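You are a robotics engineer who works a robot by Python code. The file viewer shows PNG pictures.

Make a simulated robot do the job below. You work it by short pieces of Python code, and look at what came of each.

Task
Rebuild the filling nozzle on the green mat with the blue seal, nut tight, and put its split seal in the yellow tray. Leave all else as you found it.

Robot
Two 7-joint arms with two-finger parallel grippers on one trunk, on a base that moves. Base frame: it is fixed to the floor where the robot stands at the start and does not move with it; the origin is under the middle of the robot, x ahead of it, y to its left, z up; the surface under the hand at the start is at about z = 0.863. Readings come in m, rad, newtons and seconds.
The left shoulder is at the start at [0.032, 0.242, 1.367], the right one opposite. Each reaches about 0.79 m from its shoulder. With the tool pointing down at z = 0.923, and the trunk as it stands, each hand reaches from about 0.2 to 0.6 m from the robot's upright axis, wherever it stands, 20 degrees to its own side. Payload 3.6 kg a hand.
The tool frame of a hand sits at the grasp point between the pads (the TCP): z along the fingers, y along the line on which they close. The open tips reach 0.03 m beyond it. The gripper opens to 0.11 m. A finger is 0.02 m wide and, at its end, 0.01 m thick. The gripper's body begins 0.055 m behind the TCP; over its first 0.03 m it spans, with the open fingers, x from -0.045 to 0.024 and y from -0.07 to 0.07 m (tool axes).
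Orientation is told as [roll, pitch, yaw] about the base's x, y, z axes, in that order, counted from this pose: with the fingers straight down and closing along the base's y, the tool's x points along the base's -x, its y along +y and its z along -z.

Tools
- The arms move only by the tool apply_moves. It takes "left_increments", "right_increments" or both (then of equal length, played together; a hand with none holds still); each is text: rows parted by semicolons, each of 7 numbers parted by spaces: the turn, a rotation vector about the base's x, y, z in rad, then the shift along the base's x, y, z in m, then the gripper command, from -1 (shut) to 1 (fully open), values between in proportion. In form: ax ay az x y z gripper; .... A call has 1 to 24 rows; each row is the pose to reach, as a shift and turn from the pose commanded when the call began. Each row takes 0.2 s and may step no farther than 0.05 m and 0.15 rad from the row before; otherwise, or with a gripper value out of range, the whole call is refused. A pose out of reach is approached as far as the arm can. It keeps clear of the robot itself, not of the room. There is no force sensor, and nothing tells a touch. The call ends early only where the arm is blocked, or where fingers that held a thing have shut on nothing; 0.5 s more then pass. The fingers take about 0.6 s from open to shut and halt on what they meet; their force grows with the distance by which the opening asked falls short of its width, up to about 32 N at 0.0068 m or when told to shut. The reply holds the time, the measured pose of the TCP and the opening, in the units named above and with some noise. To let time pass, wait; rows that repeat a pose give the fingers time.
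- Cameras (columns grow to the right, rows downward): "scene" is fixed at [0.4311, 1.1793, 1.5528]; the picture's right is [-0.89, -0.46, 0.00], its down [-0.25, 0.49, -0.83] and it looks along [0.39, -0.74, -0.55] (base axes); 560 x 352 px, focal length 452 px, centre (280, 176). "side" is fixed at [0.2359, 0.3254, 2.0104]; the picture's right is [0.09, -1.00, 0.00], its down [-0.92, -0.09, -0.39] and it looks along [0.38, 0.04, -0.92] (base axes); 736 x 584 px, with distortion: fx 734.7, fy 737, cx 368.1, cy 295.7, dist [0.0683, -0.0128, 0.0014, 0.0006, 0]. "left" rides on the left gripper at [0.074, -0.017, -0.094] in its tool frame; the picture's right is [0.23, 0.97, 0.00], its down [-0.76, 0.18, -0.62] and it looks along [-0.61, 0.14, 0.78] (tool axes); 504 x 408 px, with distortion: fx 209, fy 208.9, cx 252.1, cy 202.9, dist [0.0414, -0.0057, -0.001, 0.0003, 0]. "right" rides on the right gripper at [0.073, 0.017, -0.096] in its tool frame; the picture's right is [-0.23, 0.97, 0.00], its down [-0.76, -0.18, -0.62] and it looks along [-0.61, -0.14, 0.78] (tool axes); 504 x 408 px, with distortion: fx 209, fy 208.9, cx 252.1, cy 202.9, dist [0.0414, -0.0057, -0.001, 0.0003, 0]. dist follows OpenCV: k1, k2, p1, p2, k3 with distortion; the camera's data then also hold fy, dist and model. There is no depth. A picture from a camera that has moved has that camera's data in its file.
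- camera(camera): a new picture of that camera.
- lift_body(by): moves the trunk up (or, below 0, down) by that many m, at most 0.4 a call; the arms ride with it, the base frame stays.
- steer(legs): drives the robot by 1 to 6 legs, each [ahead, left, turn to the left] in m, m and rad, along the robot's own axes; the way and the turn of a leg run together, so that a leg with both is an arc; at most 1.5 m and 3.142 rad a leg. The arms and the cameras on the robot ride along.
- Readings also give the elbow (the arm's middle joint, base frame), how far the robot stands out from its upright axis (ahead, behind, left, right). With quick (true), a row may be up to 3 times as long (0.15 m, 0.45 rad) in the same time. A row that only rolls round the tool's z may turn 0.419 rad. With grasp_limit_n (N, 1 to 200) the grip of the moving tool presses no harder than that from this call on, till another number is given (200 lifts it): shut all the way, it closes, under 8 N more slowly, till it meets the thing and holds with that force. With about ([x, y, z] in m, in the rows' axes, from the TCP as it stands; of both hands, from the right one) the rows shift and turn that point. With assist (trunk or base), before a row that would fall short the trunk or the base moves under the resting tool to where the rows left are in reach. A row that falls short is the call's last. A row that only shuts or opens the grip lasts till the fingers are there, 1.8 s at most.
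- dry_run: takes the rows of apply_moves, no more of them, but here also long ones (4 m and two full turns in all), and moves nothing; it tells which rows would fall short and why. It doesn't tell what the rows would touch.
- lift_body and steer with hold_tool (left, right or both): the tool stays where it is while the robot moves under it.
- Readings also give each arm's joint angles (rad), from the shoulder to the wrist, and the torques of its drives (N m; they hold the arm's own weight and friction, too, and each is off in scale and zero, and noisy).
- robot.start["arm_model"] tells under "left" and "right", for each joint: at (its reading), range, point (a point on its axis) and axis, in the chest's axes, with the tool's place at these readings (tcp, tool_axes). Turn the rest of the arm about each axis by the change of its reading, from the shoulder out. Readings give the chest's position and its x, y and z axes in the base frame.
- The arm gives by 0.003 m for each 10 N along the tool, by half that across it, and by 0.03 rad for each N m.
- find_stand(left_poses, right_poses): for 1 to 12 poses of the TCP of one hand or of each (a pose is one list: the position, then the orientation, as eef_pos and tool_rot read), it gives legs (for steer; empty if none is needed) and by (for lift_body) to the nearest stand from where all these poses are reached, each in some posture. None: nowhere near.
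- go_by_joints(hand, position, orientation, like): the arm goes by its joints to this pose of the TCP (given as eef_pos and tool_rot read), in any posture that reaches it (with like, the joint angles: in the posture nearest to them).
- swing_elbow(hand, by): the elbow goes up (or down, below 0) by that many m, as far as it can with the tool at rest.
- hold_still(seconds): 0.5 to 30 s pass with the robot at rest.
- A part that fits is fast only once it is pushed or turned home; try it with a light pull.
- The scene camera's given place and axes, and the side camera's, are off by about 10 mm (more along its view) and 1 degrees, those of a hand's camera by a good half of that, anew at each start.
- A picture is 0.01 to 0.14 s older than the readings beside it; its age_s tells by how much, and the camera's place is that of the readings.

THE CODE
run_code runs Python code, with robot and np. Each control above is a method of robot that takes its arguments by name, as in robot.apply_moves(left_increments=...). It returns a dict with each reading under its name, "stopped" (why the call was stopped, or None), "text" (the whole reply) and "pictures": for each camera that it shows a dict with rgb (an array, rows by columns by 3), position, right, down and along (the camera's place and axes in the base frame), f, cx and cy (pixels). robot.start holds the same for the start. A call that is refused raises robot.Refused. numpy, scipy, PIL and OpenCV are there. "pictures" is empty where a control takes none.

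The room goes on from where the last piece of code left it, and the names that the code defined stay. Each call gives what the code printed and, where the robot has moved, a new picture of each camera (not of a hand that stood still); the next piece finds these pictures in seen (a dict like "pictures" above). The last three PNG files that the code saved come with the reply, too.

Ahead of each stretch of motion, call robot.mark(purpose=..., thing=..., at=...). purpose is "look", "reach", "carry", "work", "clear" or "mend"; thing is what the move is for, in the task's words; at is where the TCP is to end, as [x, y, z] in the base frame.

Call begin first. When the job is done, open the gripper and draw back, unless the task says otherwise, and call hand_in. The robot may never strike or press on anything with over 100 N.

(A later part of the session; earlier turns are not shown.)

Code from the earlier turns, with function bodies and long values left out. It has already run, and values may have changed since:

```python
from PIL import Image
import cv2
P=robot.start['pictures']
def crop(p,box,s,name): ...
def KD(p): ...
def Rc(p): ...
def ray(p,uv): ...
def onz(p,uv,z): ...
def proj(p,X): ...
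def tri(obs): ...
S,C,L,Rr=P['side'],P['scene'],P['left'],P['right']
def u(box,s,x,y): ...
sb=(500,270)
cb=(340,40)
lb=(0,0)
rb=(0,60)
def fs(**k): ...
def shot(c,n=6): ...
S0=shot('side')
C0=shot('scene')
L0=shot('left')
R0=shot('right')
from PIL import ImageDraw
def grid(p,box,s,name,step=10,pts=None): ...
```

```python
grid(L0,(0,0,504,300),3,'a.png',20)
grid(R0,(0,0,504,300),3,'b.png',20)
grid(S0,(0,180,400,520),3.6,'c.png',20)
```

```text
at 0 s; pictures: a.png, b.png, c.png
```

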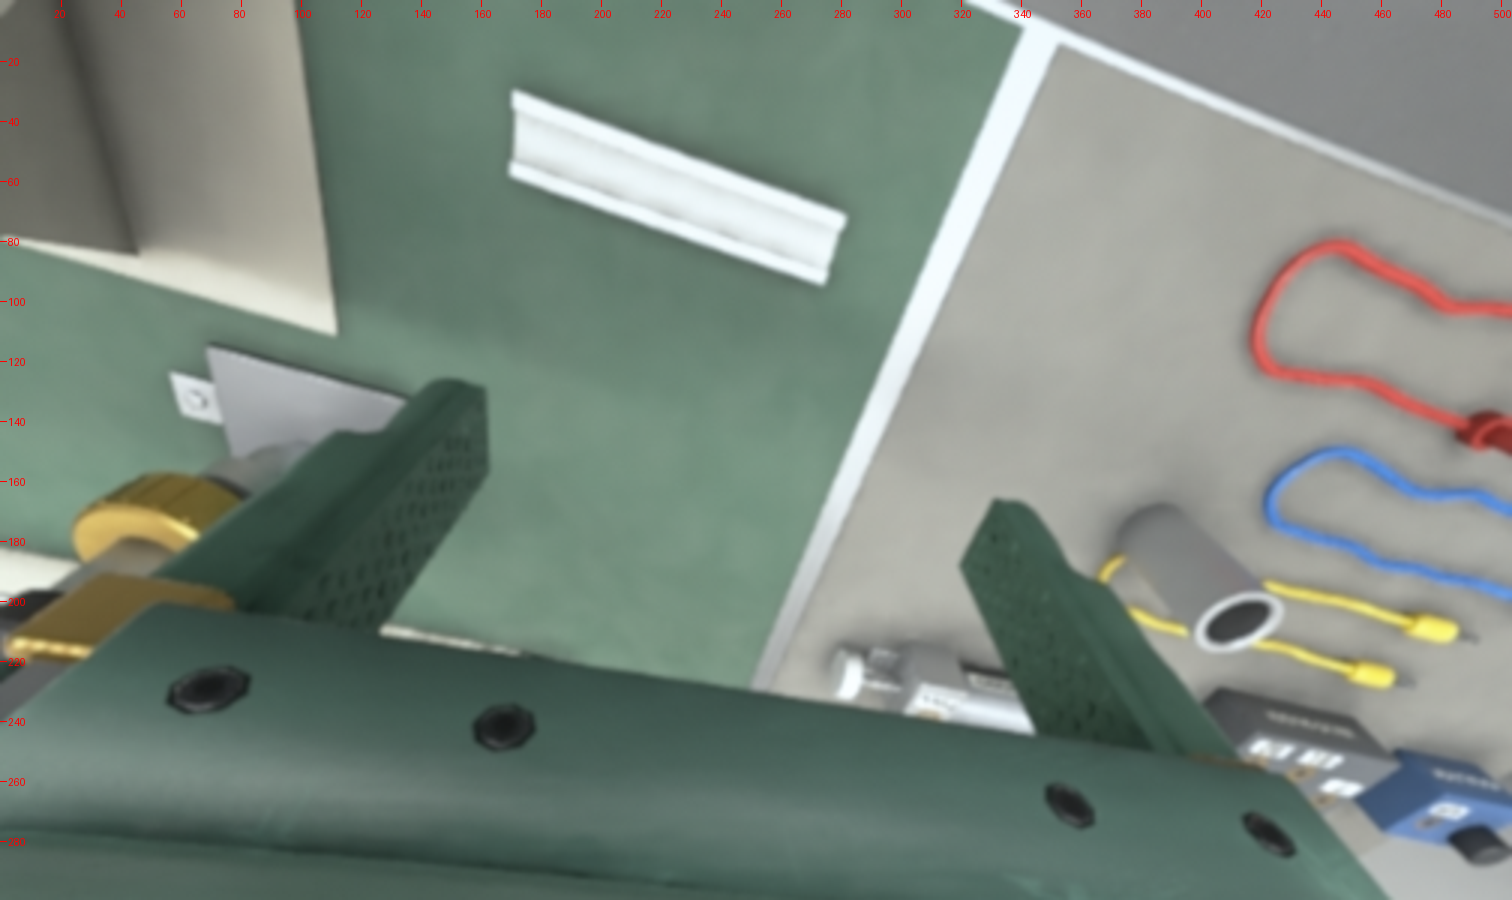

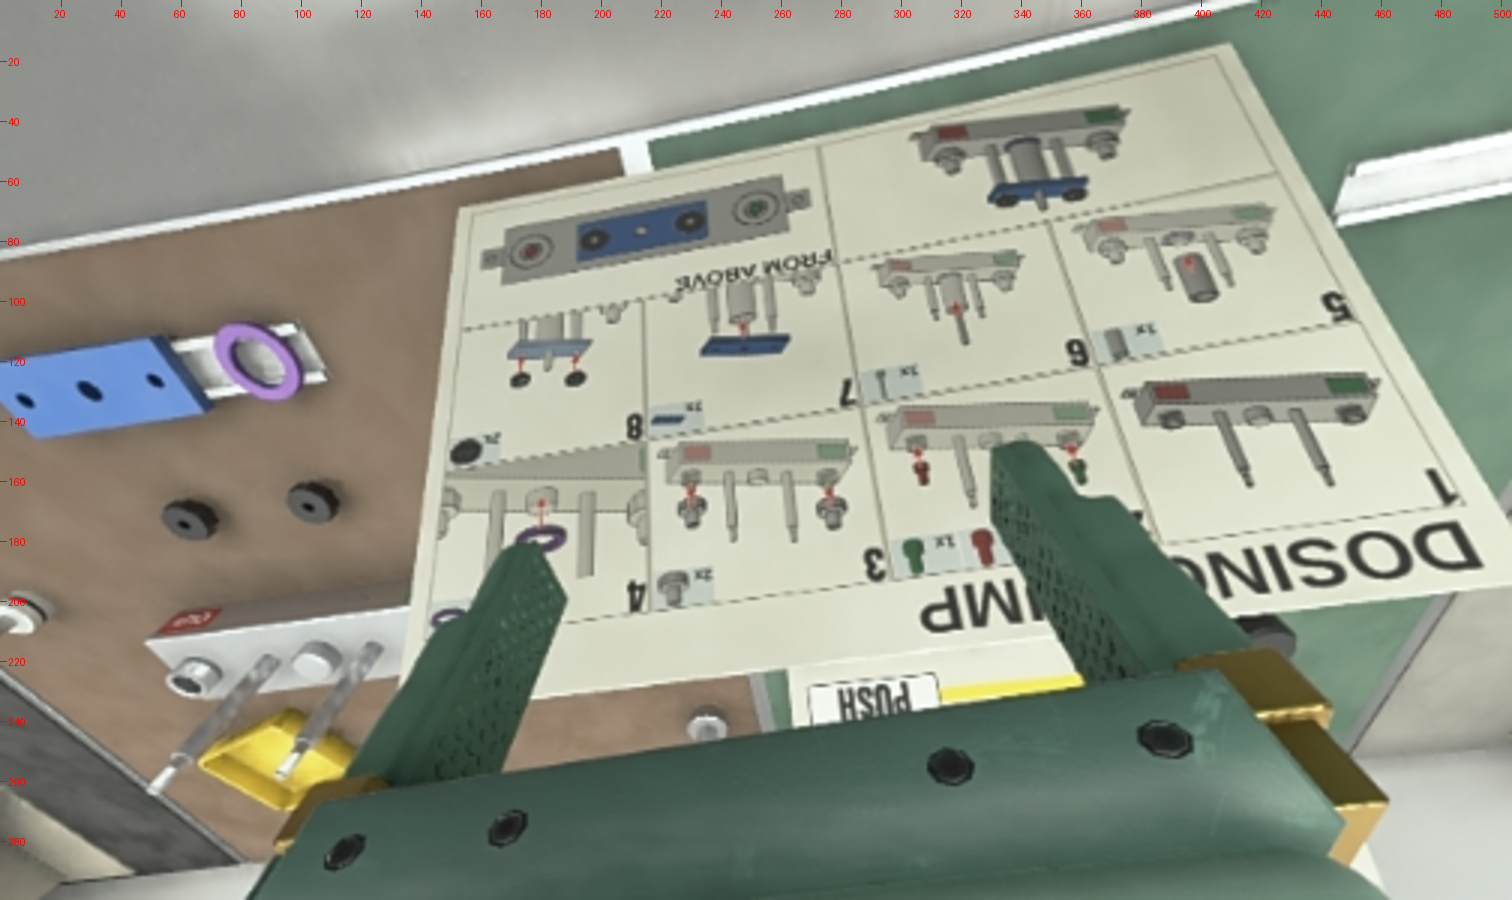

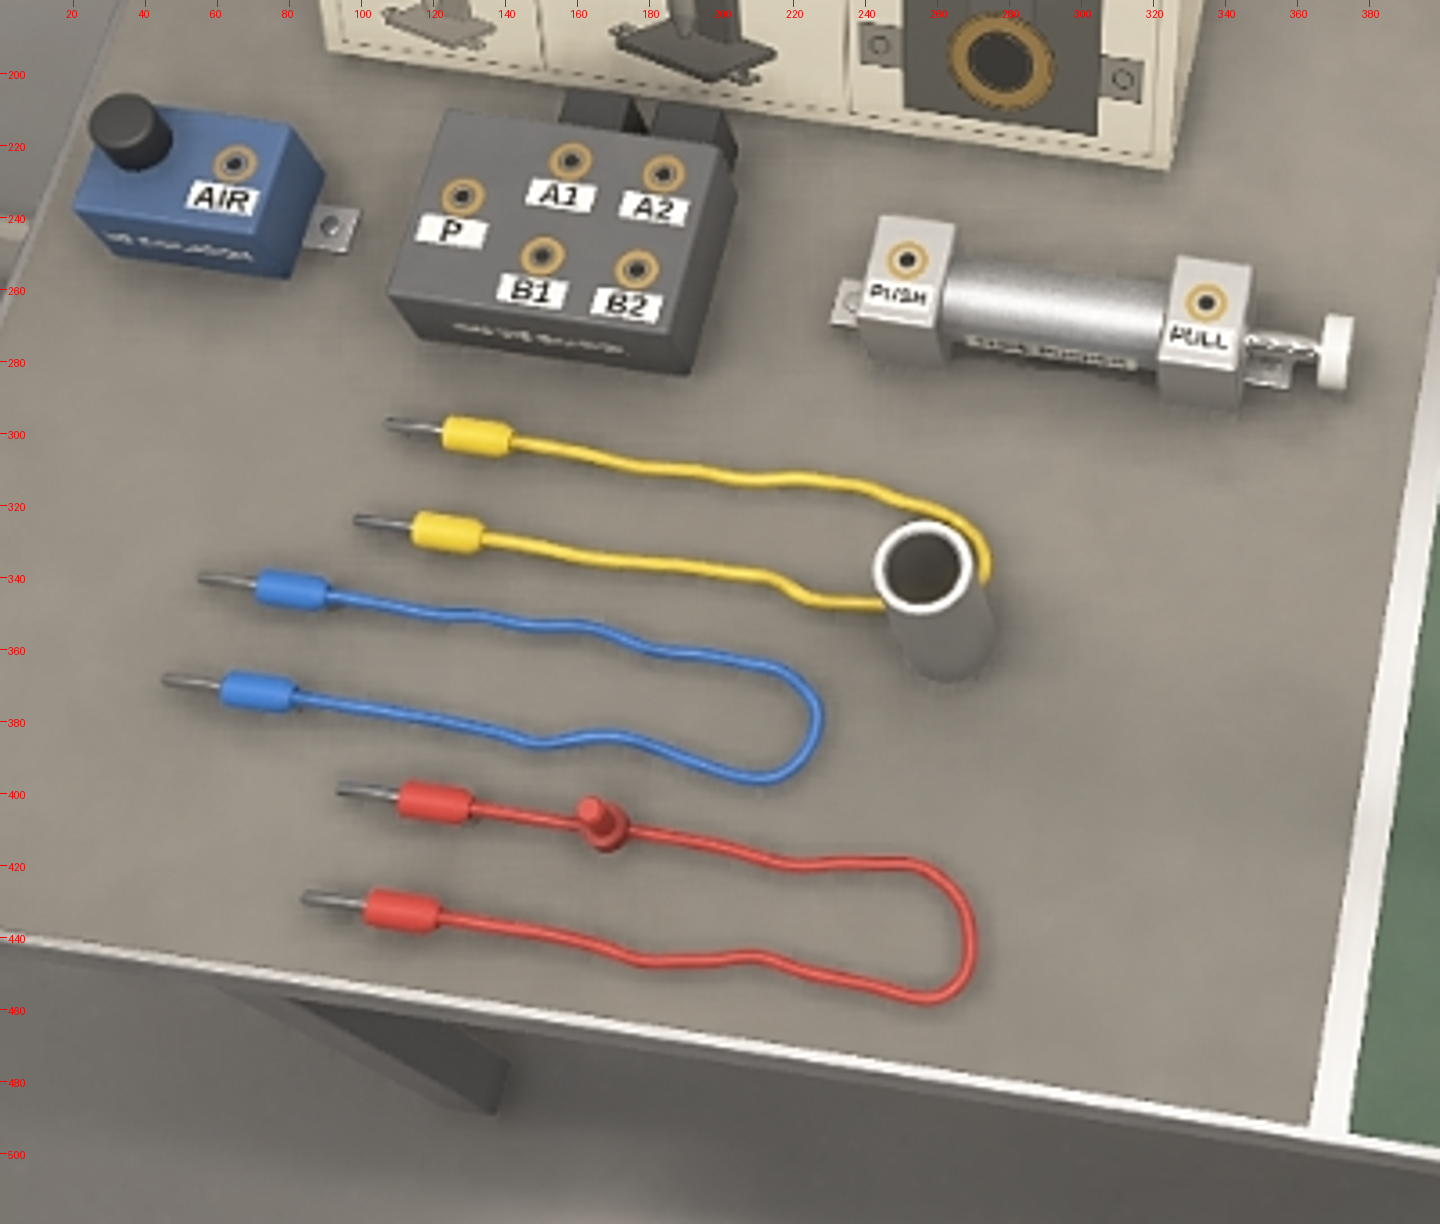

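```python
from scipy.spatial.transform import Rotation as Ro
from scipy.optimize import least_squares
R00=np.diag([-1.,1,-1])
def Rt(rpy): return Ro.from_euler('xyz',rpy).as_matrix()@R00
def U(box,s): return lambda x,y:(box[0]+x/s-0.5,box[1]+y/s-0.5)
ca=U((340,0),6); cb_=U((220,110),4.5); sc=U((350,280),3.4); h=U((0,0),3); sd=U((0,180),3.6); cc=U((20,110),4.5); sa=U((50,10),4)
obs={
'knob':{'S':sc(890,120),'C':ca(376,632)},
'plFL':{'S':sc(662,316),'C':cb_(808,288)},
'plFR':{'S':sc(871,345),'C':cb_(858,219),'L':h(207,346)},
'plBL':{'S':sc(672,116),'C':cb_(654,247)},
'tabR':{'S':sc(898,284),'C':cb_(817,202),'L':h(197,399)},
'tabL':{'S':sc(637,245),'C':cb_(752,286)},
'cardBL':{'S':sc(735,379),'C':cb_(864,277),'L':h(337,335)},
'cardFL':{'C':cb_(1184,358),'R':h(1229,42)},
'cardFR':{'C':cb_(1288,88),'R':h(459,209)},
'cardTL':{'S':sc(914,288),'C':ca(686,690)},
'railBL':{'S':sc(218,502),'C':cb_(916,520),'L':h(825,285)},
'railFR':{'C':cb_(1039,392),'L':h(513,90),'R':h(1355,164)},
'railBR':{'C':cb_(988,378),'L':h(509,174)},
'matFL':{'S':sc(85,730),'C':cb_(1106,657),'L':h(1024,28)},
'matFR':{'C':cb_(1281,153),'R':h(647,142)},
'tube':{'S':sd(922,567),'C':cb_(601,632),'L':h(1239,621)},
'pull':{'S':sd(1207,302),'C':cb_(374,483)},
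'push':{'S':sd(907,260),'C':cb_(231,645)},
'A2':{'S':sd(663,174),'C':cc(930,793)},
'B1':{'S':sd(542,256),'C':cc(966,911),'L':h(1301,773)},
'Pp':{'S':sd(463,196),'C':cc(851,964)},
'fnTL':{'S':sa(44,37),'C':cc(52,482)},
'fnTR':{'S':sa(1137,185),'C':cc(822,29)},
'fnBR':{'S':sd(1170,168),'C':cb_(191,538)},
'blueh':{'C':ca(966,554),'R':h(90,391)},
'tpBL':{'S':(488.5,264.5),'C':cb_(479,293)},
'tpBR':{'C':ca(242,718),'R':h(787,668)},
}
flat={'matFL':0.863,'matFR':0.863,'cardBL':0.865}
cams={'S':S0,'C':C0,'L':L0,'R':R0}
tcp={'L':(np.array(robot.start['left_eef_pos']),Rt(robot.start['left_tool_rot'])),'R':(np.array(robot.start['right_eef_pos']),Rt(robot.start['right_tool_rot']))}
fing={'L':[((1,-1),h(485,388)),((-1,-1),h(489,468)),((1,1),h(996,499)),((-1,1),h(961,566))],
      'R':[((1,-1),h(538,543)),((-1,-1),h(567,598)),((1,1),h(991,449)),((-1,1),h(992,518))]}
screws={'L':[h(208,690),h(504,726),h(1070,805),h(1268,834)],'R':[h(345,852),h(508,828),h(950,765),h(1165,738)]}
def adj(p,v):
    q=dict(p); R=Ro.from_rotvec(v[3:]).as_matrix()@Rc(p); q['position']=p['position']+v[:3]; q['right'],q['down'],q['along']=R.T; return q
names=list(obs); X0=np.array([tri([(cams[c],uv) for c,uv in obs[n].items()])[0] for n in names])
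def res(x,vb=False):
    cs={c:adj(cams[c],x[6*i:6*i+6]) for i,c in enumerate('SCLR')}
    g=x[24:31]; X=x[31:].reshape(-1,3); r=[]
    for i,c in enumerate('SCLR'):
        k=1 if c in 'SC' else 0.55
        r+=list(x[6*i:6*i+3]/(0.008*k))+list(x[6*i+3:6*i+6]/(0.012*k))
    for n,Xi in zip(names,X):
        for c,uv in obs[n].items():
            e=proj(cs[c],Xi)[0]-uv; r+=list(e/0.5)
            if vb and np.abs(e).max()>0.8: print(n,c,e)
        if n in flat: r.append((Xi[2]-flat[n])/0.002)
    r+=[(g[0]-0.01)/0.002,(g[1]-0.055)/0.0005,(g[2]-0.03)/0.001]
    for c in 'LR':
        t,R=tcp[c]
        for (a,b),uv in fing[c]:
            e=proj(cs[c],t+R@[a*g[0],b*g[1],g[2]])[0]-uv; r+=list(e/0.7)
            if vb: print('f',c,e)
        for y,uv in zip([-g[5],-g[6],g[6],g[5]],screws[c]):
            e=proj(cs[c],t+R@[g[3],y,g[4]])[0]-uv; r+=list(e/1.0)
            if vb: print('s',c,e)
    return np.array(r)
sol=least_squares(res,np.r_[np.zeros(24),0.01,0.055,0.03,0.024,-0.06,0.055,0.028,X0.ravel()],loss='soft_l1',x_scale=0.01)
res(sol.x,True); print(sol.x[:24].reshape(4,6),sol.x[24:31])
PT=dict(zip(names,sol.x[31:].reshape(-1,3)))
for n in names: print(n,PT[n])
cs={c:adj(cams[c],sol.x[6*i:6*i+6]) for i,c in enumerate('SCLR')}
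print('blue',onz(cs['C'],ca(332,624),0.87))
print('tray',[onz(cs['C'],ca(*q),0.863) for q in [(372,450),(512,458)]])
```

```text
cardTL C [-27.2228  -0.4153]
tpBR C [-0.3971 -1.0551]
tpBR R [-0.0036 -1.0019]
f L [0.1619 0.3857]
f L [0.0237 1.0894]
f L [-0.1574  0.0669]
f L [ 0.0221 -0.7003]
s L [ 0.0587 -0.3447]
s L [-0.1732  0.2194]
s L [-0.1966 -0.1336]
s L [ 0.3353 -0.0785]
f R [-0.4147 -0.2248]
f R [-0.131  0.195]
f R [ 0.2613 -0.2985]
f R [-0.1964 -0.3083]
s R [0.2066 0.1345]
s R [0.0724 0.0253]
s R [0.1196 0.2814]
s R [-0.1126 -0.0342]
[[ 0.0002  0.0042 -0.0047 -0.0062 -0.0087 -0.0059]
 [-0.0043  0.0042  0.0013 -0.0077 -0.0096 -0.0111]
 [ 0.0109  0.0038  0.0012  0.0145 -0.0002  0.0006]
 [-0.0087  0.002   0.007   0.0028  0.0035  0.0006]] [ 0.009   0.055   0.0299  0.0221 -0.0623  0.0453  0.0249]
knob [0.6468 0.0196 1.0502]
plFL [0.6158 0.0707 0.8665]
plFR [ 0.6093 -0.0255  0.8685]
plBL [0.7185 0.065  0.8659]
tabR [ 0.6411 -0.04    0.8667]
tabL [0.6499 0.0822 0.8658]
cardBL [0.5889 0.0364 0.8644]
cardFL [0.3974 0.0474 0.8664]
cardFR [ 0.3705 -0.372   0.862 ]
cardTL [0.5814 0.0072 1.0314]
railBL [0.5074 0.2742 0.8674]
railFR [0.4686 0.1257 0.8675]
railBR [0.4978 0.1238 0.8685]
matFL [0.4022 0.3271 0.8587]
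matFR [ 0.3653 -0.2535  0.8642]
tube [0.6024 0.5264 0.9528]
pull [0.7571 0.4235 0.9095]
push [0.7659 0.5636 0.9091]
A2 [0.7997 0.6831 0.9089]
B1 [0.7526 0.7301 0.9084]
Pp [0.7794 0.7723 0.9086]
fnTL [1.0255 0.863  1.1229]
fnTR [0.9991 0.4432 1.123 ]
fnBR [0.85   0.4533 0.8615]
blueh [ 0.412  -0.6442  0.8864]
tpBL [0.8011 0.1638 0.8638]
tpBR [ 0.7703 -0.2556  0.8674]
blue [ 0.7538 -0.3975  0.87  ]
tray [array([ 0.812 , -0.7309,  0.863 ]), array([ 0.7183, -0.7587,  0.863 ])]
at 0 s; pictures: none, as the robot has not moved
```

```python
import re,time
print(proj(cs['S'],[0.547,0.037,1.123]),obs['cardTL']['S'], onz(cs['S'],obs['cardTL']['S'],1.123))
p0=np.array(robot.start['left_eef_pos'])
t0=time.time()
for z in [0.8,0.95,1.1]:
    out=[]
    for x in np.arange(0.56,0.92,0.03):
        d=np.array([x,0.242,z])-p0
        t=robot.dry_run(left_increments="0 0 0 %f %f %f 1"%tuple(d))['text']
        m=re.search(r'trunk moved by (\S+)',t)
        out.append((round(x,2),m.group(1) if m else ('base' if 'base' in t else ('ok' if 'short' not in t else t[:150]))))
    print(z,[(float(a),b) for a,b in out],time.time()-t0)
```

```text
[[618.7946 366.0861]] (618.3235294117646, 364.20588235294116) [0.5494 0.0375 1.123 ]
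0.8 [(0.56, '-0.15'), (0.59, '-0.2'), (0.62, '-0.25'), (0.65, '-0.3'), (0.68, '-0.35'), (0.71, '-0.4'), (0.74, '-0.45'), (0.77, '-0.45'), (0.8, '-0.3;'), (0.83, '-0.3;'), (0.86, '-0.3;'), (0.89, '-0.3;')] 4.964863538742065
0.95 [(0.56, 'ok'), (0.59, 'ok'), (0.62, '-0.2'), (0.65, '-0.25'), (0.68, '-0.2'), (0.71, '-0.3'), (0.74, '-0.4'), (0.77, '-0.3;'), (0.8, '-0.15;'), (0.83, '-0.3;'), (0.86, '-0.3;'), (0.89, '-0.15;')] 9.605714797973633
1.1 [(0.56, 'ok'), (0.59, 'ok'), (0.62, 'ok'), (0.65, '-0.1'), (0.68, 'base'), (0.71, '-0.15;'), (0.74, 'base'), (0.77, 'base'), (0.8, '-0.15;'), (0.83, '-0.3;'), (0.86, 'base'), (0.89, '-0.15;')] 14.353889465332031
at 0 s; pictures: scene, side
```

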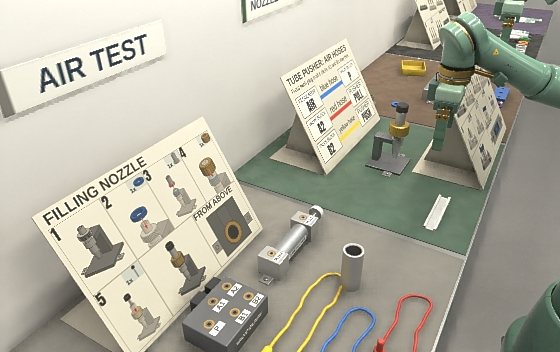

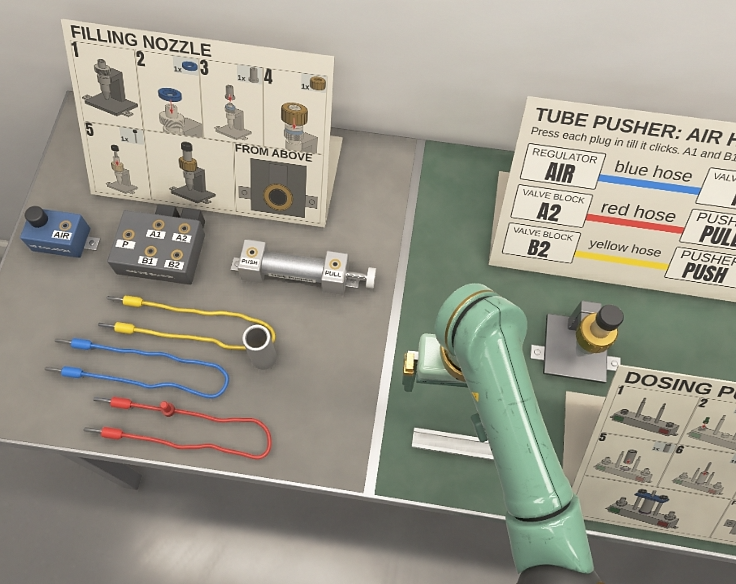

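```python
AM=robot.start['arm_model']
def fk(hand,q,chest=None):
    m=AM[hand]; R=np.eye(3); t=np.zeros(3); pts=[]
    for i in range(7):
        a=np.array(m['axis'][i]);a/=np.linalg.norm(a); p=np.array(m['point'][i])
        pts.append(R@p+t)
        Ri=Ro.from_rotvec(a*(q[i]-m['at'][i])).as_matrix()
        t=t+R@(p-Ri@p); R=R@Ri
    pos=R@np.array(m['tcp'])+t; T=R@np.array(m['tool_axes']).T
    cp,cR=chest
    return cp+cR@pos,cR@T,np.array([cp+cR@p for p in pts])
def chest_of(r): return np.array(r['chest position']),np.array(r['chest axes']).T
ch0=chest_of(robot.start)
for hnd in ['left','right']:
    print(fk(hnd,robot.start[hnd+'_joint angles'],ch0))
def ik(hand,pos,R,chest,q0,w=0.002,elz=None):
    rg=np.array(AM[hand]['range']); q0=np.clip(q0,rg[:,0]+1e-3,rg[:,1]-1e-3)
    def f(q):
        p,T,pts=fk(hand,q,chest)
        r=np.r_[p-pos,0.3*Ro.from_matrix(T@R.T).as_rotvec(),w*(q-q0)]
        if elz is not None: r=np.r_[r,0.05*(pts[3][2]-elz)]
        return r
    s=least_squares(f,q0,bounds=(rg[:,0],rg[:,1]),max_nfev=60)
    return s.x,np.linalg.norm(s.fun[:6]),fk(hand,s.x,chest)[2]
def chest_at(x,y,hd=0,ch=ch0):
    Rz=Ro.from_euler('z',hd).as_matrix(); return np.array([x,y,0])+Rz@ch[0],Rz@ch[1]
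rng=np.random.default_rng(0)
def explore(hand,pos,yaw,chest,n=30):
    rg=np.array(AM[hand]['range']); out=[]
    for i in range(n):
        q,e,pts=ik(hand,np.array(pos),Rt([0,0,yaw]),chest,rng.uniform(rg[:,0],rg[:,1]),w=1e-4)
        if e<1e-3: out.append((q,pts))
    out.sort(key=lambda a:(np.sign(a[0][5]),a[1][3][2]))
    for q,pts in out: print(q.round(2),pts[3].round(3))
explore('left',[0.647,0.02,0.99],-1.57,chest_at(0.15,0))
print()
explore('right',[0.647,0.02,1.065],0.0,chest_at(0.15,0))
```

```text
(array([0.51  , 0.2357, 1.1187]), array([[-1.    ,  0.0009,  0.0006],
       [ 0.0009,  1.    ,  0.0003],
       [-0.0006,  0.0003, -1.    ]]), array([[0.0316, 0.174 , 1.3669],
       [0.0316, 0.242 , 1.367 ],
       [0.0958, 0.2047, 1.31  ],
       [0.2666, 0.1306, 1.1921],
       [0.3568, 0.1556, 1.2165],
       [0.5099, 0.2357, 1.3087],
       [0.5099, 0.2357, 1.2537]]))
(array([ 0.4421, -0.2078,  1.202 ]), array([[-1.    , -0.0007,  0.0012],
       [-0.0008,  1.    , -0.0007],
       [-0.0012, -0.0007, -1.    ]]), array([[ 0.0316, -0.1734,  1.367 ],
       [ 0.0316, -0.2414,  1.367 ],
       [ 0.0974, -0.3077,  1.373 ],
       [ 0.2717, -0.4418,  1.3875],
       [ 0.3432, -0.3768,  1.3904],
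       [ 0.4418, -0.2076,  1.392 ],
       [ 0.4418, -0.2076,  1.3369]]))
[ 0.7  -0.3  -0.32  1.05  0.76 -2.21 -0.35] [0.386 0.141 1.152]
[ 0.81 -0.11 -0.71  1.05  1.15 -2.14 -0.16] [0.414 0.19  1.163]
[ 0.83 -0.09 -0.75  1.05  1.19 -2.12 -0.15] [0.416 0.194 1.165]
[ 0.9  -0.02 -0.93  1.05  1.33 -2.03 -0.1 ] [0.431 0.212 1.179]
[ 0.74 -0.2  -0.51  1.05  2.56  2.2   1.35] [0.399 0.166 1.154]
[ 0.67 -0.4  -0.14  1.05  2.14  2.19  1.12] [0.375 0.116 1.155]
[ 1.01  0.04 -1.17  1.05 -2.86  1.89  1.85] [0.448 0.229 1.202]
[ 1.01  0.04 -1.17  1.05 -2.86  1.89  1.85] [0.448 0.229 1.202]
[ 1.11  0.07 -1.35  1.05 -2.64  1.77  1.97] [0.46  0.237 1.223]
[ 1.62 -0.09 -2.39  1.05 -1.35  1.04  2.24] [0.491 0.195 1.35 ]

[ 0.81 -0.4  -0.32  1.08  0.93 -2.49  1.46] [ 0.4   -0.112  1.183]
[ 0.87 -0.27 -0.54  1.08  1.19 -2.46  1.59] [ 0.417 -0.142  1.186]
[ 0.94 -0.18 -0.74  1.08  1.38 -2.37  1.66] [ 0.434 -0.167  1.197]
[ 1.2  -0.01 -1.27  1.08  1.73 -1.99  1.67] [ 0.472 -0.21   1.253]
[ 1.4   0.01 -1.62  1.08  1.94 -1.71  1.6 ] [ 0.487 -0.217  1.301]
[ 1.49  0.   -1.79  1.08  2.04 -1.58  1.55] [ 0.491 -0.214  1.325]
[ 1.52 -0.01 -1.85  1.08  2.08 -1.53  1.53] [ 0.492 -0.211  1.333]
[ 1.65 -0.06 -2.09  1.08  2.26 -1.35  1.44] [ 0.492 -0.198  1.366]
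[ 1.67 -0.07 -2.12  1.08  2.29 -1.32  1.42] [ 0.491 -0.195  1.371]
[ 0.81 -0.39 -0.33  1.08  2.13  2.49  2.66] [ 0.401 -0.114  1.183]
[ 0.84 -0.33 -0.44  1.08  2.28  2.48  2.74] [ 0.41  -0.129  1.183]
[ 0.85 -0.3  -0.48  1.08  2.34  2.48  2.78] [ 0.413 -0.135  1.184]
[ 0.85 -0.3  -0.49  1.08  2.35  2.48  2.78] [ 0.413 -0.135  1.184]
[ 0.93 -0.19 -0.72  1.08  2.71  2.38  3.  ] [ 0.432 -0.165  1.195]
[ 1.64 -0.06 -2.08  1.08 -1.66  1.36 -2.47] [ 0.492 -0.198  1.365]
[ 1.69 -0.08 -2.16  1.07 -1.54  1.3  -2.47] [ 0.491 -0.192  1.376]
at 0 s; pictures: none, as the robot has not moved
```

```python
for y in [0.24,-0.06,-0.36,-0.66]:
    for x in [0.68,0.74,0.8,0.86,0.95]:
        r=robot.find_stand(left_poses=[[x,y,1.15,0,0,0]])
        print(y,x,r['text'].replace('\n',' '))
print(onz(cs['S'],sd(495,1115),0.0),onz(cs['S'],sd(510,1060),0.0))
S_,C_=cs['S'],cs['C']
def circ(c,r,n=48): 
    a=np.linspace(0,2*np.pi,n,endpoint=False); return np.array(c)+np.c_[r*np.cos(a),r*np.sin(a),0*a]
N=np.array([0.6468,0.0196])
def model(N): return np.vstack([circ([*N,z],r) for z,r in [(1.050,0.017),(1.030,0.017),(0.990,0.0135),(0.990,0.026),(0.964,0.026)]])
grid(S0,(560,290,640,370),12,'a.png',10,proj(S_,model(N)))
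grid(C0,(360,95,430,180),12,'b.png',10,proj(C_,model(N)))
```

```text
0.24 0.68 legs: [[0.225, 0.0, 0.0]] by: 0.0
0.24 0.74 legs: [[0.225, 0.0, 0.0]] by: 0.0
0.24 0.8 legs: [[0.225, 0.0, 0.0], [0.0, 0.0, -0.262]] by: 0.0
0.24 0.86 legs: [[0.3, 0.0, 0.0], [0.0, 0.0, -0.262]] by: -0.1
0.24 0.95 legs: [[0.3, 0.075, 0.0], [0.0, 0.0, -0.524]] by: -0.1
-0.06 0.68 legs: [[0.225, -0.075, 0.0]] by: 0.0
-0.06 0.74 legs: [[0.225, -0.075, 0.0], [0.0, 0.0, -0.262]] by: 0.0
-0.06 0.8 legs: [[0.225, -0.075, 0.0], [0.0, 0.0, -0.524]] by: 0.0
-0.06 0.86 legs: [[0.3, 0.0, 0.0], [0.0, 0.0, -0.524]] by: -0.1
-0.06 0.95 legs: [[0.225, -0.15, 0.0], [0.0, 0.0, -1.047]] by: 0.0
-0.36 0.68 legs: [[0.225, -0.375, 0.0]] by: 0.0
-0.36 0.74 legs: [[0.225, -0.375, 0.0], [0.0, 0.0, -0.262]] by: 0.0
-0.36 0.8 legs: [[0.225, -0.3, 0.0], [0.0, 0.0, -0.524]] by: -0.1
-0.36 0.86 legs: [[0.225, -0.225, 0.0], [0.0, 0.0, -1.047]] by: 0.0
-0.36 0.95 legs: [[0.225, -0.3, 0.0], [0.0, 0.0, -1.571]] by: 0.0
-0.66 0.68 legs: [[0.225, -0.6, 0.0], [0.0, 0.0, -0.262]] by: -0.1
-0.66 0.74 legs: [[0.225, -0.525, 0.0], [0.0, 0.0, -0.524]] by: -0.1
-0.66 0.8 legs: [[0.225, -0.6, 0.0], [0.0, 0.0, -0.524]] by: -0.1
-0.66 0.86 legs: [[0.225, -0.525, 0.0], [0.0, 0.0, -1.047]] by: -0.1
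-0.66 0.95 legs: [[0.225, -0.6, 0.0], [0.0, 0.0, -1.571]] by: -0.1
[0.4863 0.95   0.    ] [0.5258 0.9477 0.    ]
at 0 s; pictures: scene, side, a.png, b.png
```

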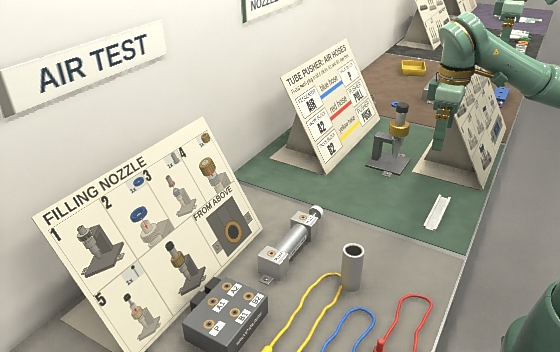

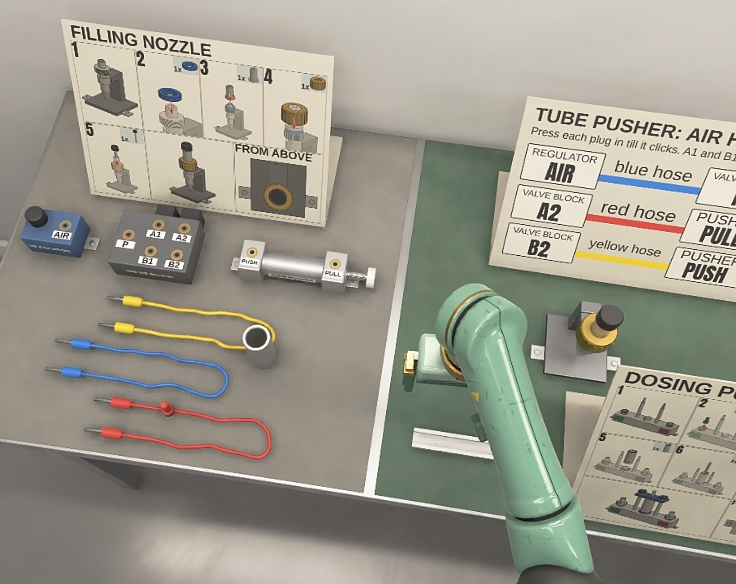

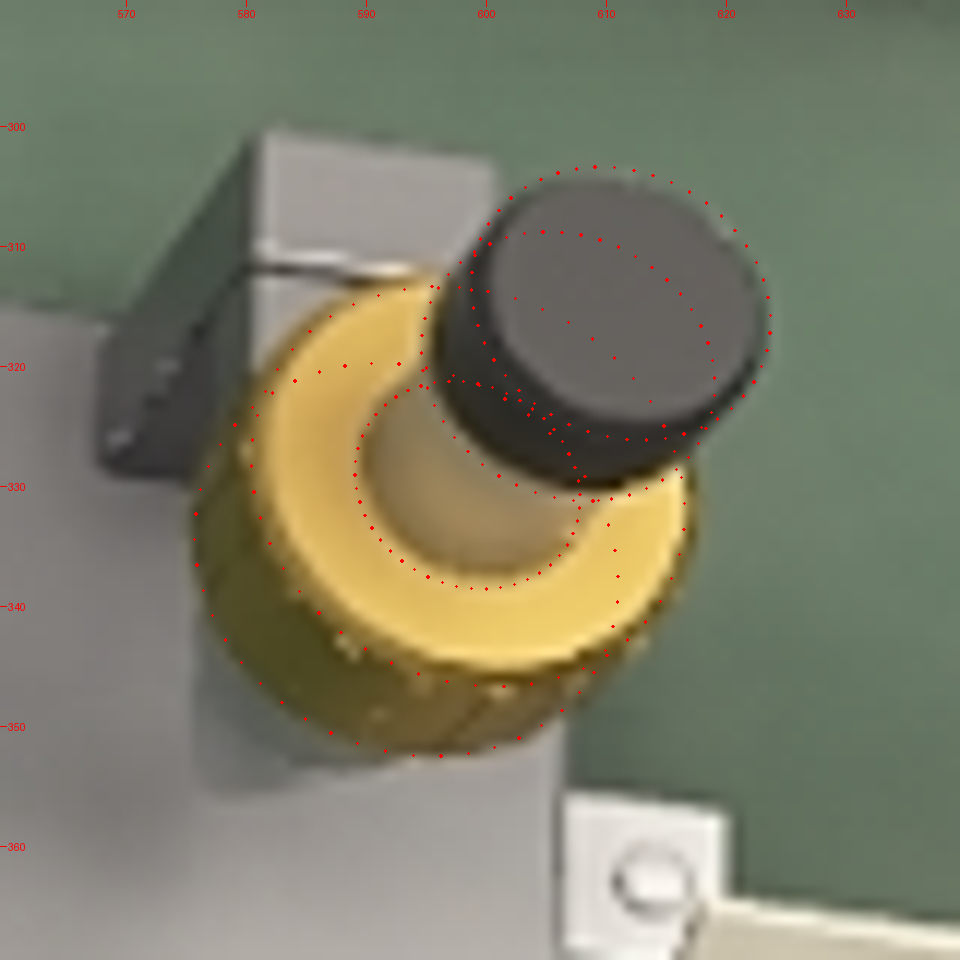

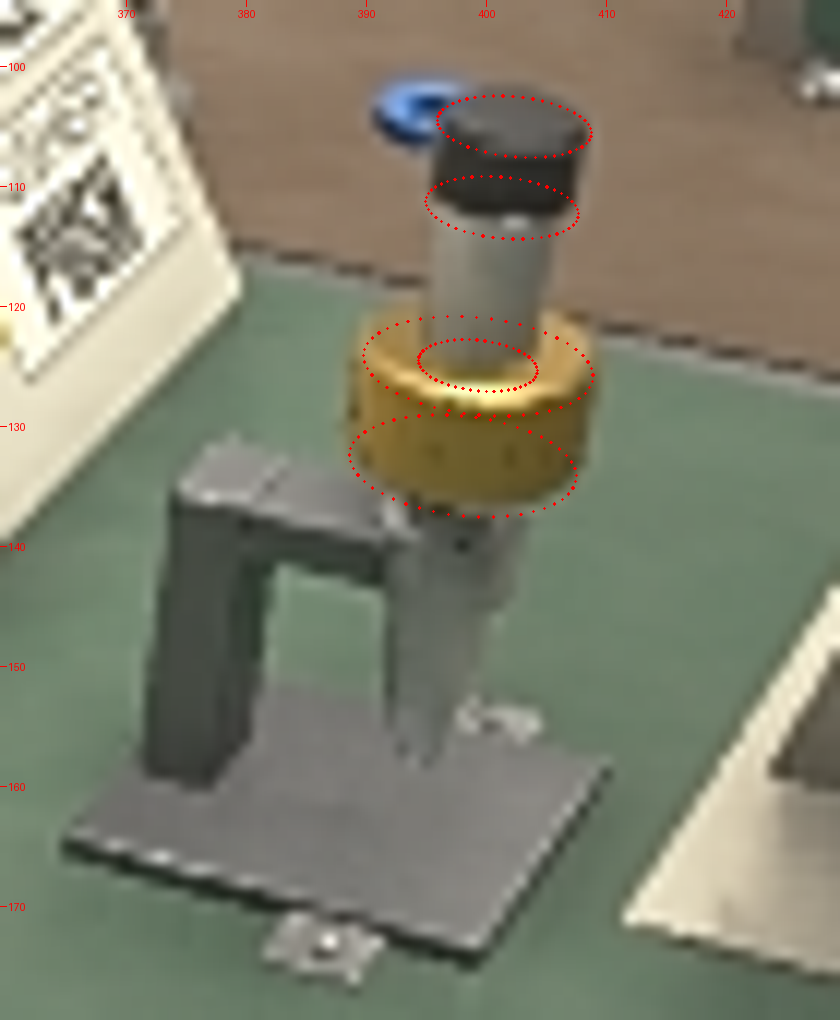

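```python
CMD={};GR={'left':1.0,'right':1.0};LAST={}
def g_of(w): return float(np.clip(w/0.055-1,-1,1))
def show(r,hands=('left','right')):
    LAST.update(r)
    print('t',r['clock'],'stopped',r['stopped'],'base',r['robot x, y, heading'],'chest',r['chest position'])
    for hh in hands:
        print(' ',hh,r[hh+'_eef_pos'],r[hh+'_tool_rot'],'open',r[hh+'_opening'],'elbow',r[hh+'_elbow'])
        print('    q',r[hh+'_joint angles'],'tau',r[hh+'_joint torques'])
        if hh in CMD: print('    err mm',((np.array(r[hh+'_eef_pos'])-CMD[hh][0])*1000).round(1),'rot',Ro.from_matrix(Rt(r[hh+'_tool_rot'])@CMD[hh][1].T).as_rotvec().round(3))
def sync(r,hands=('left','right')):
    for hh in hands: CMD[hh]=(np.array(r[hh+'_eef_pos'],float),Rt(r[hh+'_tool_rot']))
robot.mark(purpose='reach',thing='filling nozzle',at=[0.6315,-0.207,1.2015])
r=robot.steer(legs=[[0.19,0,0]]); sync(r); show(r); print(r['text'])
```

```text
t 3.0 stopped None base [0.19, 0.0049, -0.002] chest [0.1998, -0.0002, 1.3676]
  left [0.6987, 0.2354, 1.1185] [0.0, 0.0, 0.0] open 0.1101 elbow [0.4534, 0.1333, 1.1921]
    q [0.876, -0.41, 0.504, 1.484, 0.557, -2.859, 0.813] tau [12.49, -1.49, -6.7, 5.65, -0.01, 0.1, -0.03]
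    err mm [0. 0. 0.] rot [0. 0. 0.]
  right [0.6301, -0.2085, 1.2011] [0.001, 0.001, -0.002] open 0.1101 elbow [0.4579, -0.4425, 1.3847]
    q [1.695, 0.787, -1.609, 1.831, -2.124, 1.923, -2.721] tau [12.88, 0.2, 5.94, -0.18, -0.04, 0.06, -0.06]
    err mm [0. 0. 0.] rot [0. 0. 0.]
clock: 3.0
left_eef_pos: [0.6987, 0.2354, 1.1185]
left_tool_rot: [0.0, 0.0, 0.0]
left_opening: 0.1101
left_joint angles: [0.876, -0.41, 0.504, 1.484, 0.557, -2.859, 0.813]
left_joint torques: [12.49, -1.49, -6.7, 5.65, -0.01, 0.1, -0.03]
left_elbow: [0.4534, 0.1333, 1.1921]
right_eef_pos: [0.6301, -0.2085, 1.2011]
right_tool_rot: [0.001, 0.001, -0.002]
right_opening: 0.1101
right_joint angles: [1.695, 0.787, -1.609, 1.831, -2.124, 1.923, -2.721]
right_joint torques: [12.88, 0.2, 5.94, -0.18, -0.04, 0.06, -0.06]
right_elbow: [0.4579, -0.4425, 1.3847]
trunk travel left (down, up): [-0.481, 0.282]
robot x, y, heading: [0.19, 0.0049, -0.002]
stands out: [0.57, 0.303, 0.312, 0.507]
chest position: [0.1998, -0.0002, 1.3676]
chest axes: [[0.9994, 0.0, -0.0343], [0.0, 1.0, 0.0001], [0.0343, -0.0001, 0.9994]]
at 3 s; pictures: scene, right, left, side
```

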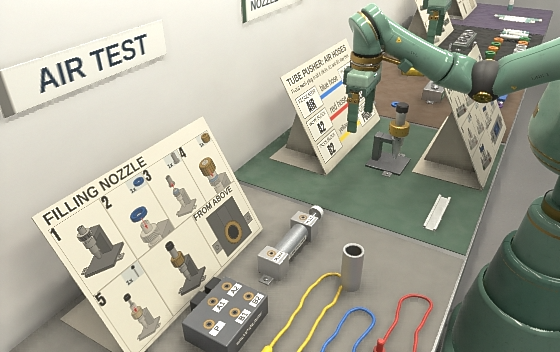

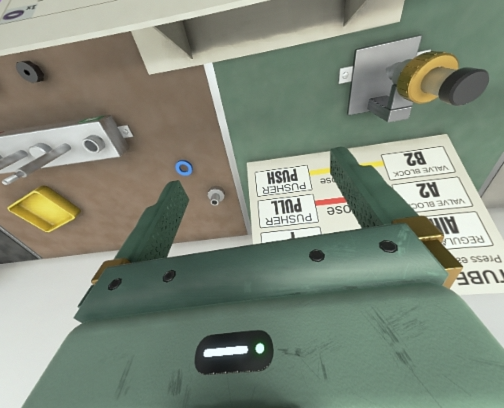

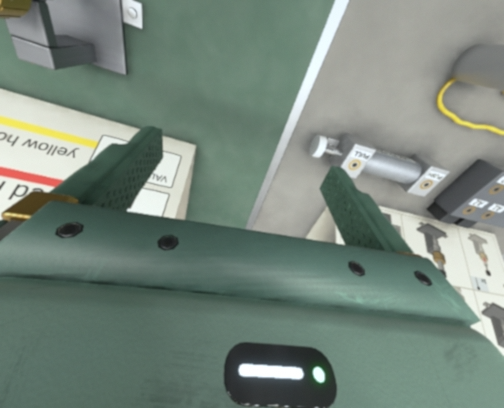

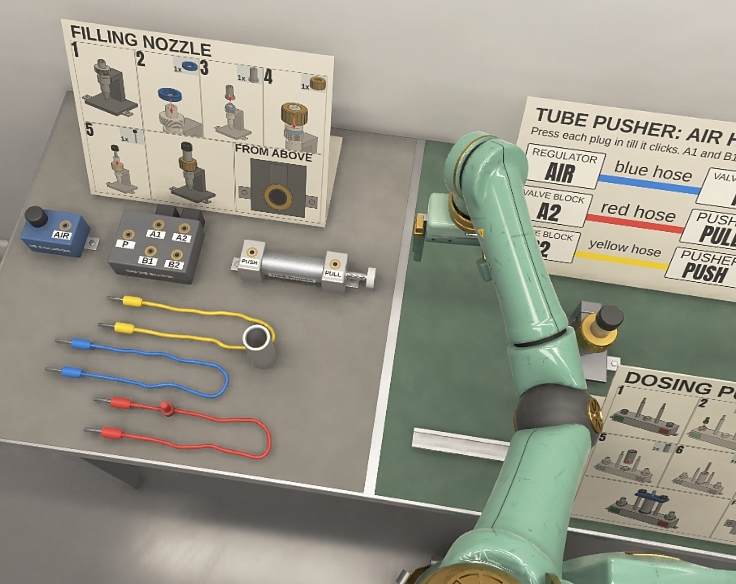

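```python
HE={}
for c,hh in [('L','left'),('R','right')]:
    t,R=tcp[c]; HE[hh]=(R.T@(cs[c]['position']-t),R.T@Rc(cs[c]))
    print(hh,HE[hh][0],'nominal',R.T@(cams[c]['position']-t))
def hshot(hh,n=4,r=None):
    r=r or LAST
    p=shot(hh,n); p['nom']={k:p[k] for k in ['position','right','down','along']}
    p['tcp']=(np.array(r[hh+'_eef_pos'],float),Rt(r[hh+'_tool_rot'])); p['hand']=hh
    return recal(p)
def recal(p,he=None,tcp_=None):
    q=dict(p); t,R=tcp_ or p['tcp']; a,B=he or HE[p['hand']]
    q['position']=t+R@a; q['right'],q['down'],q['along']=(R@B).T; return q
def fshot(c,n=4):
    p=shot(c,n); k={'side':'S','scene':'C'}[c]
    for a in ['position','right','down','along']: p[a]=cs[k][a]
    return p
R1=hshot('right');L1=hshot('left');C1=fshot('scene');S1=fshot('side')
for p in (R1,L1): print(p['tcp'][1].T@(p['nom']['position']-p['tcp'][0]))
def model(N): return np.vstack([circ([*N,z],r) for z,r in [(1.050,0.016),(1.034,0.016),(0.991,0.0125),(0.991,0.026),(0.966,0.026)]])
allp=np.vstack([model(N)]+list(PT.values()))
grid(R1,(250,0,504,200),5.5,'a.png',10,proj(R1,allp))
grid(R1,(0,0,260,270),5,'b.png',10,proj(R1,allp))
grid(L1,(0,0,504,240),3,'c.png',20,proj(L1,allp))
```

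```text
left [ 0.064  -0.0144 -0.0958] nominal [ 0.0749 -0.0182 -0.0946]
right [ 0.0783  0.0173 -0.1036] nominal [ 0.0696  0.0154 -0.0967]
[ 0.0728  0.0174 -0.0957]
[ 0.077  -0.019  -0.0929]
at 3 s; pictures: a.png, b.png, c.png
```

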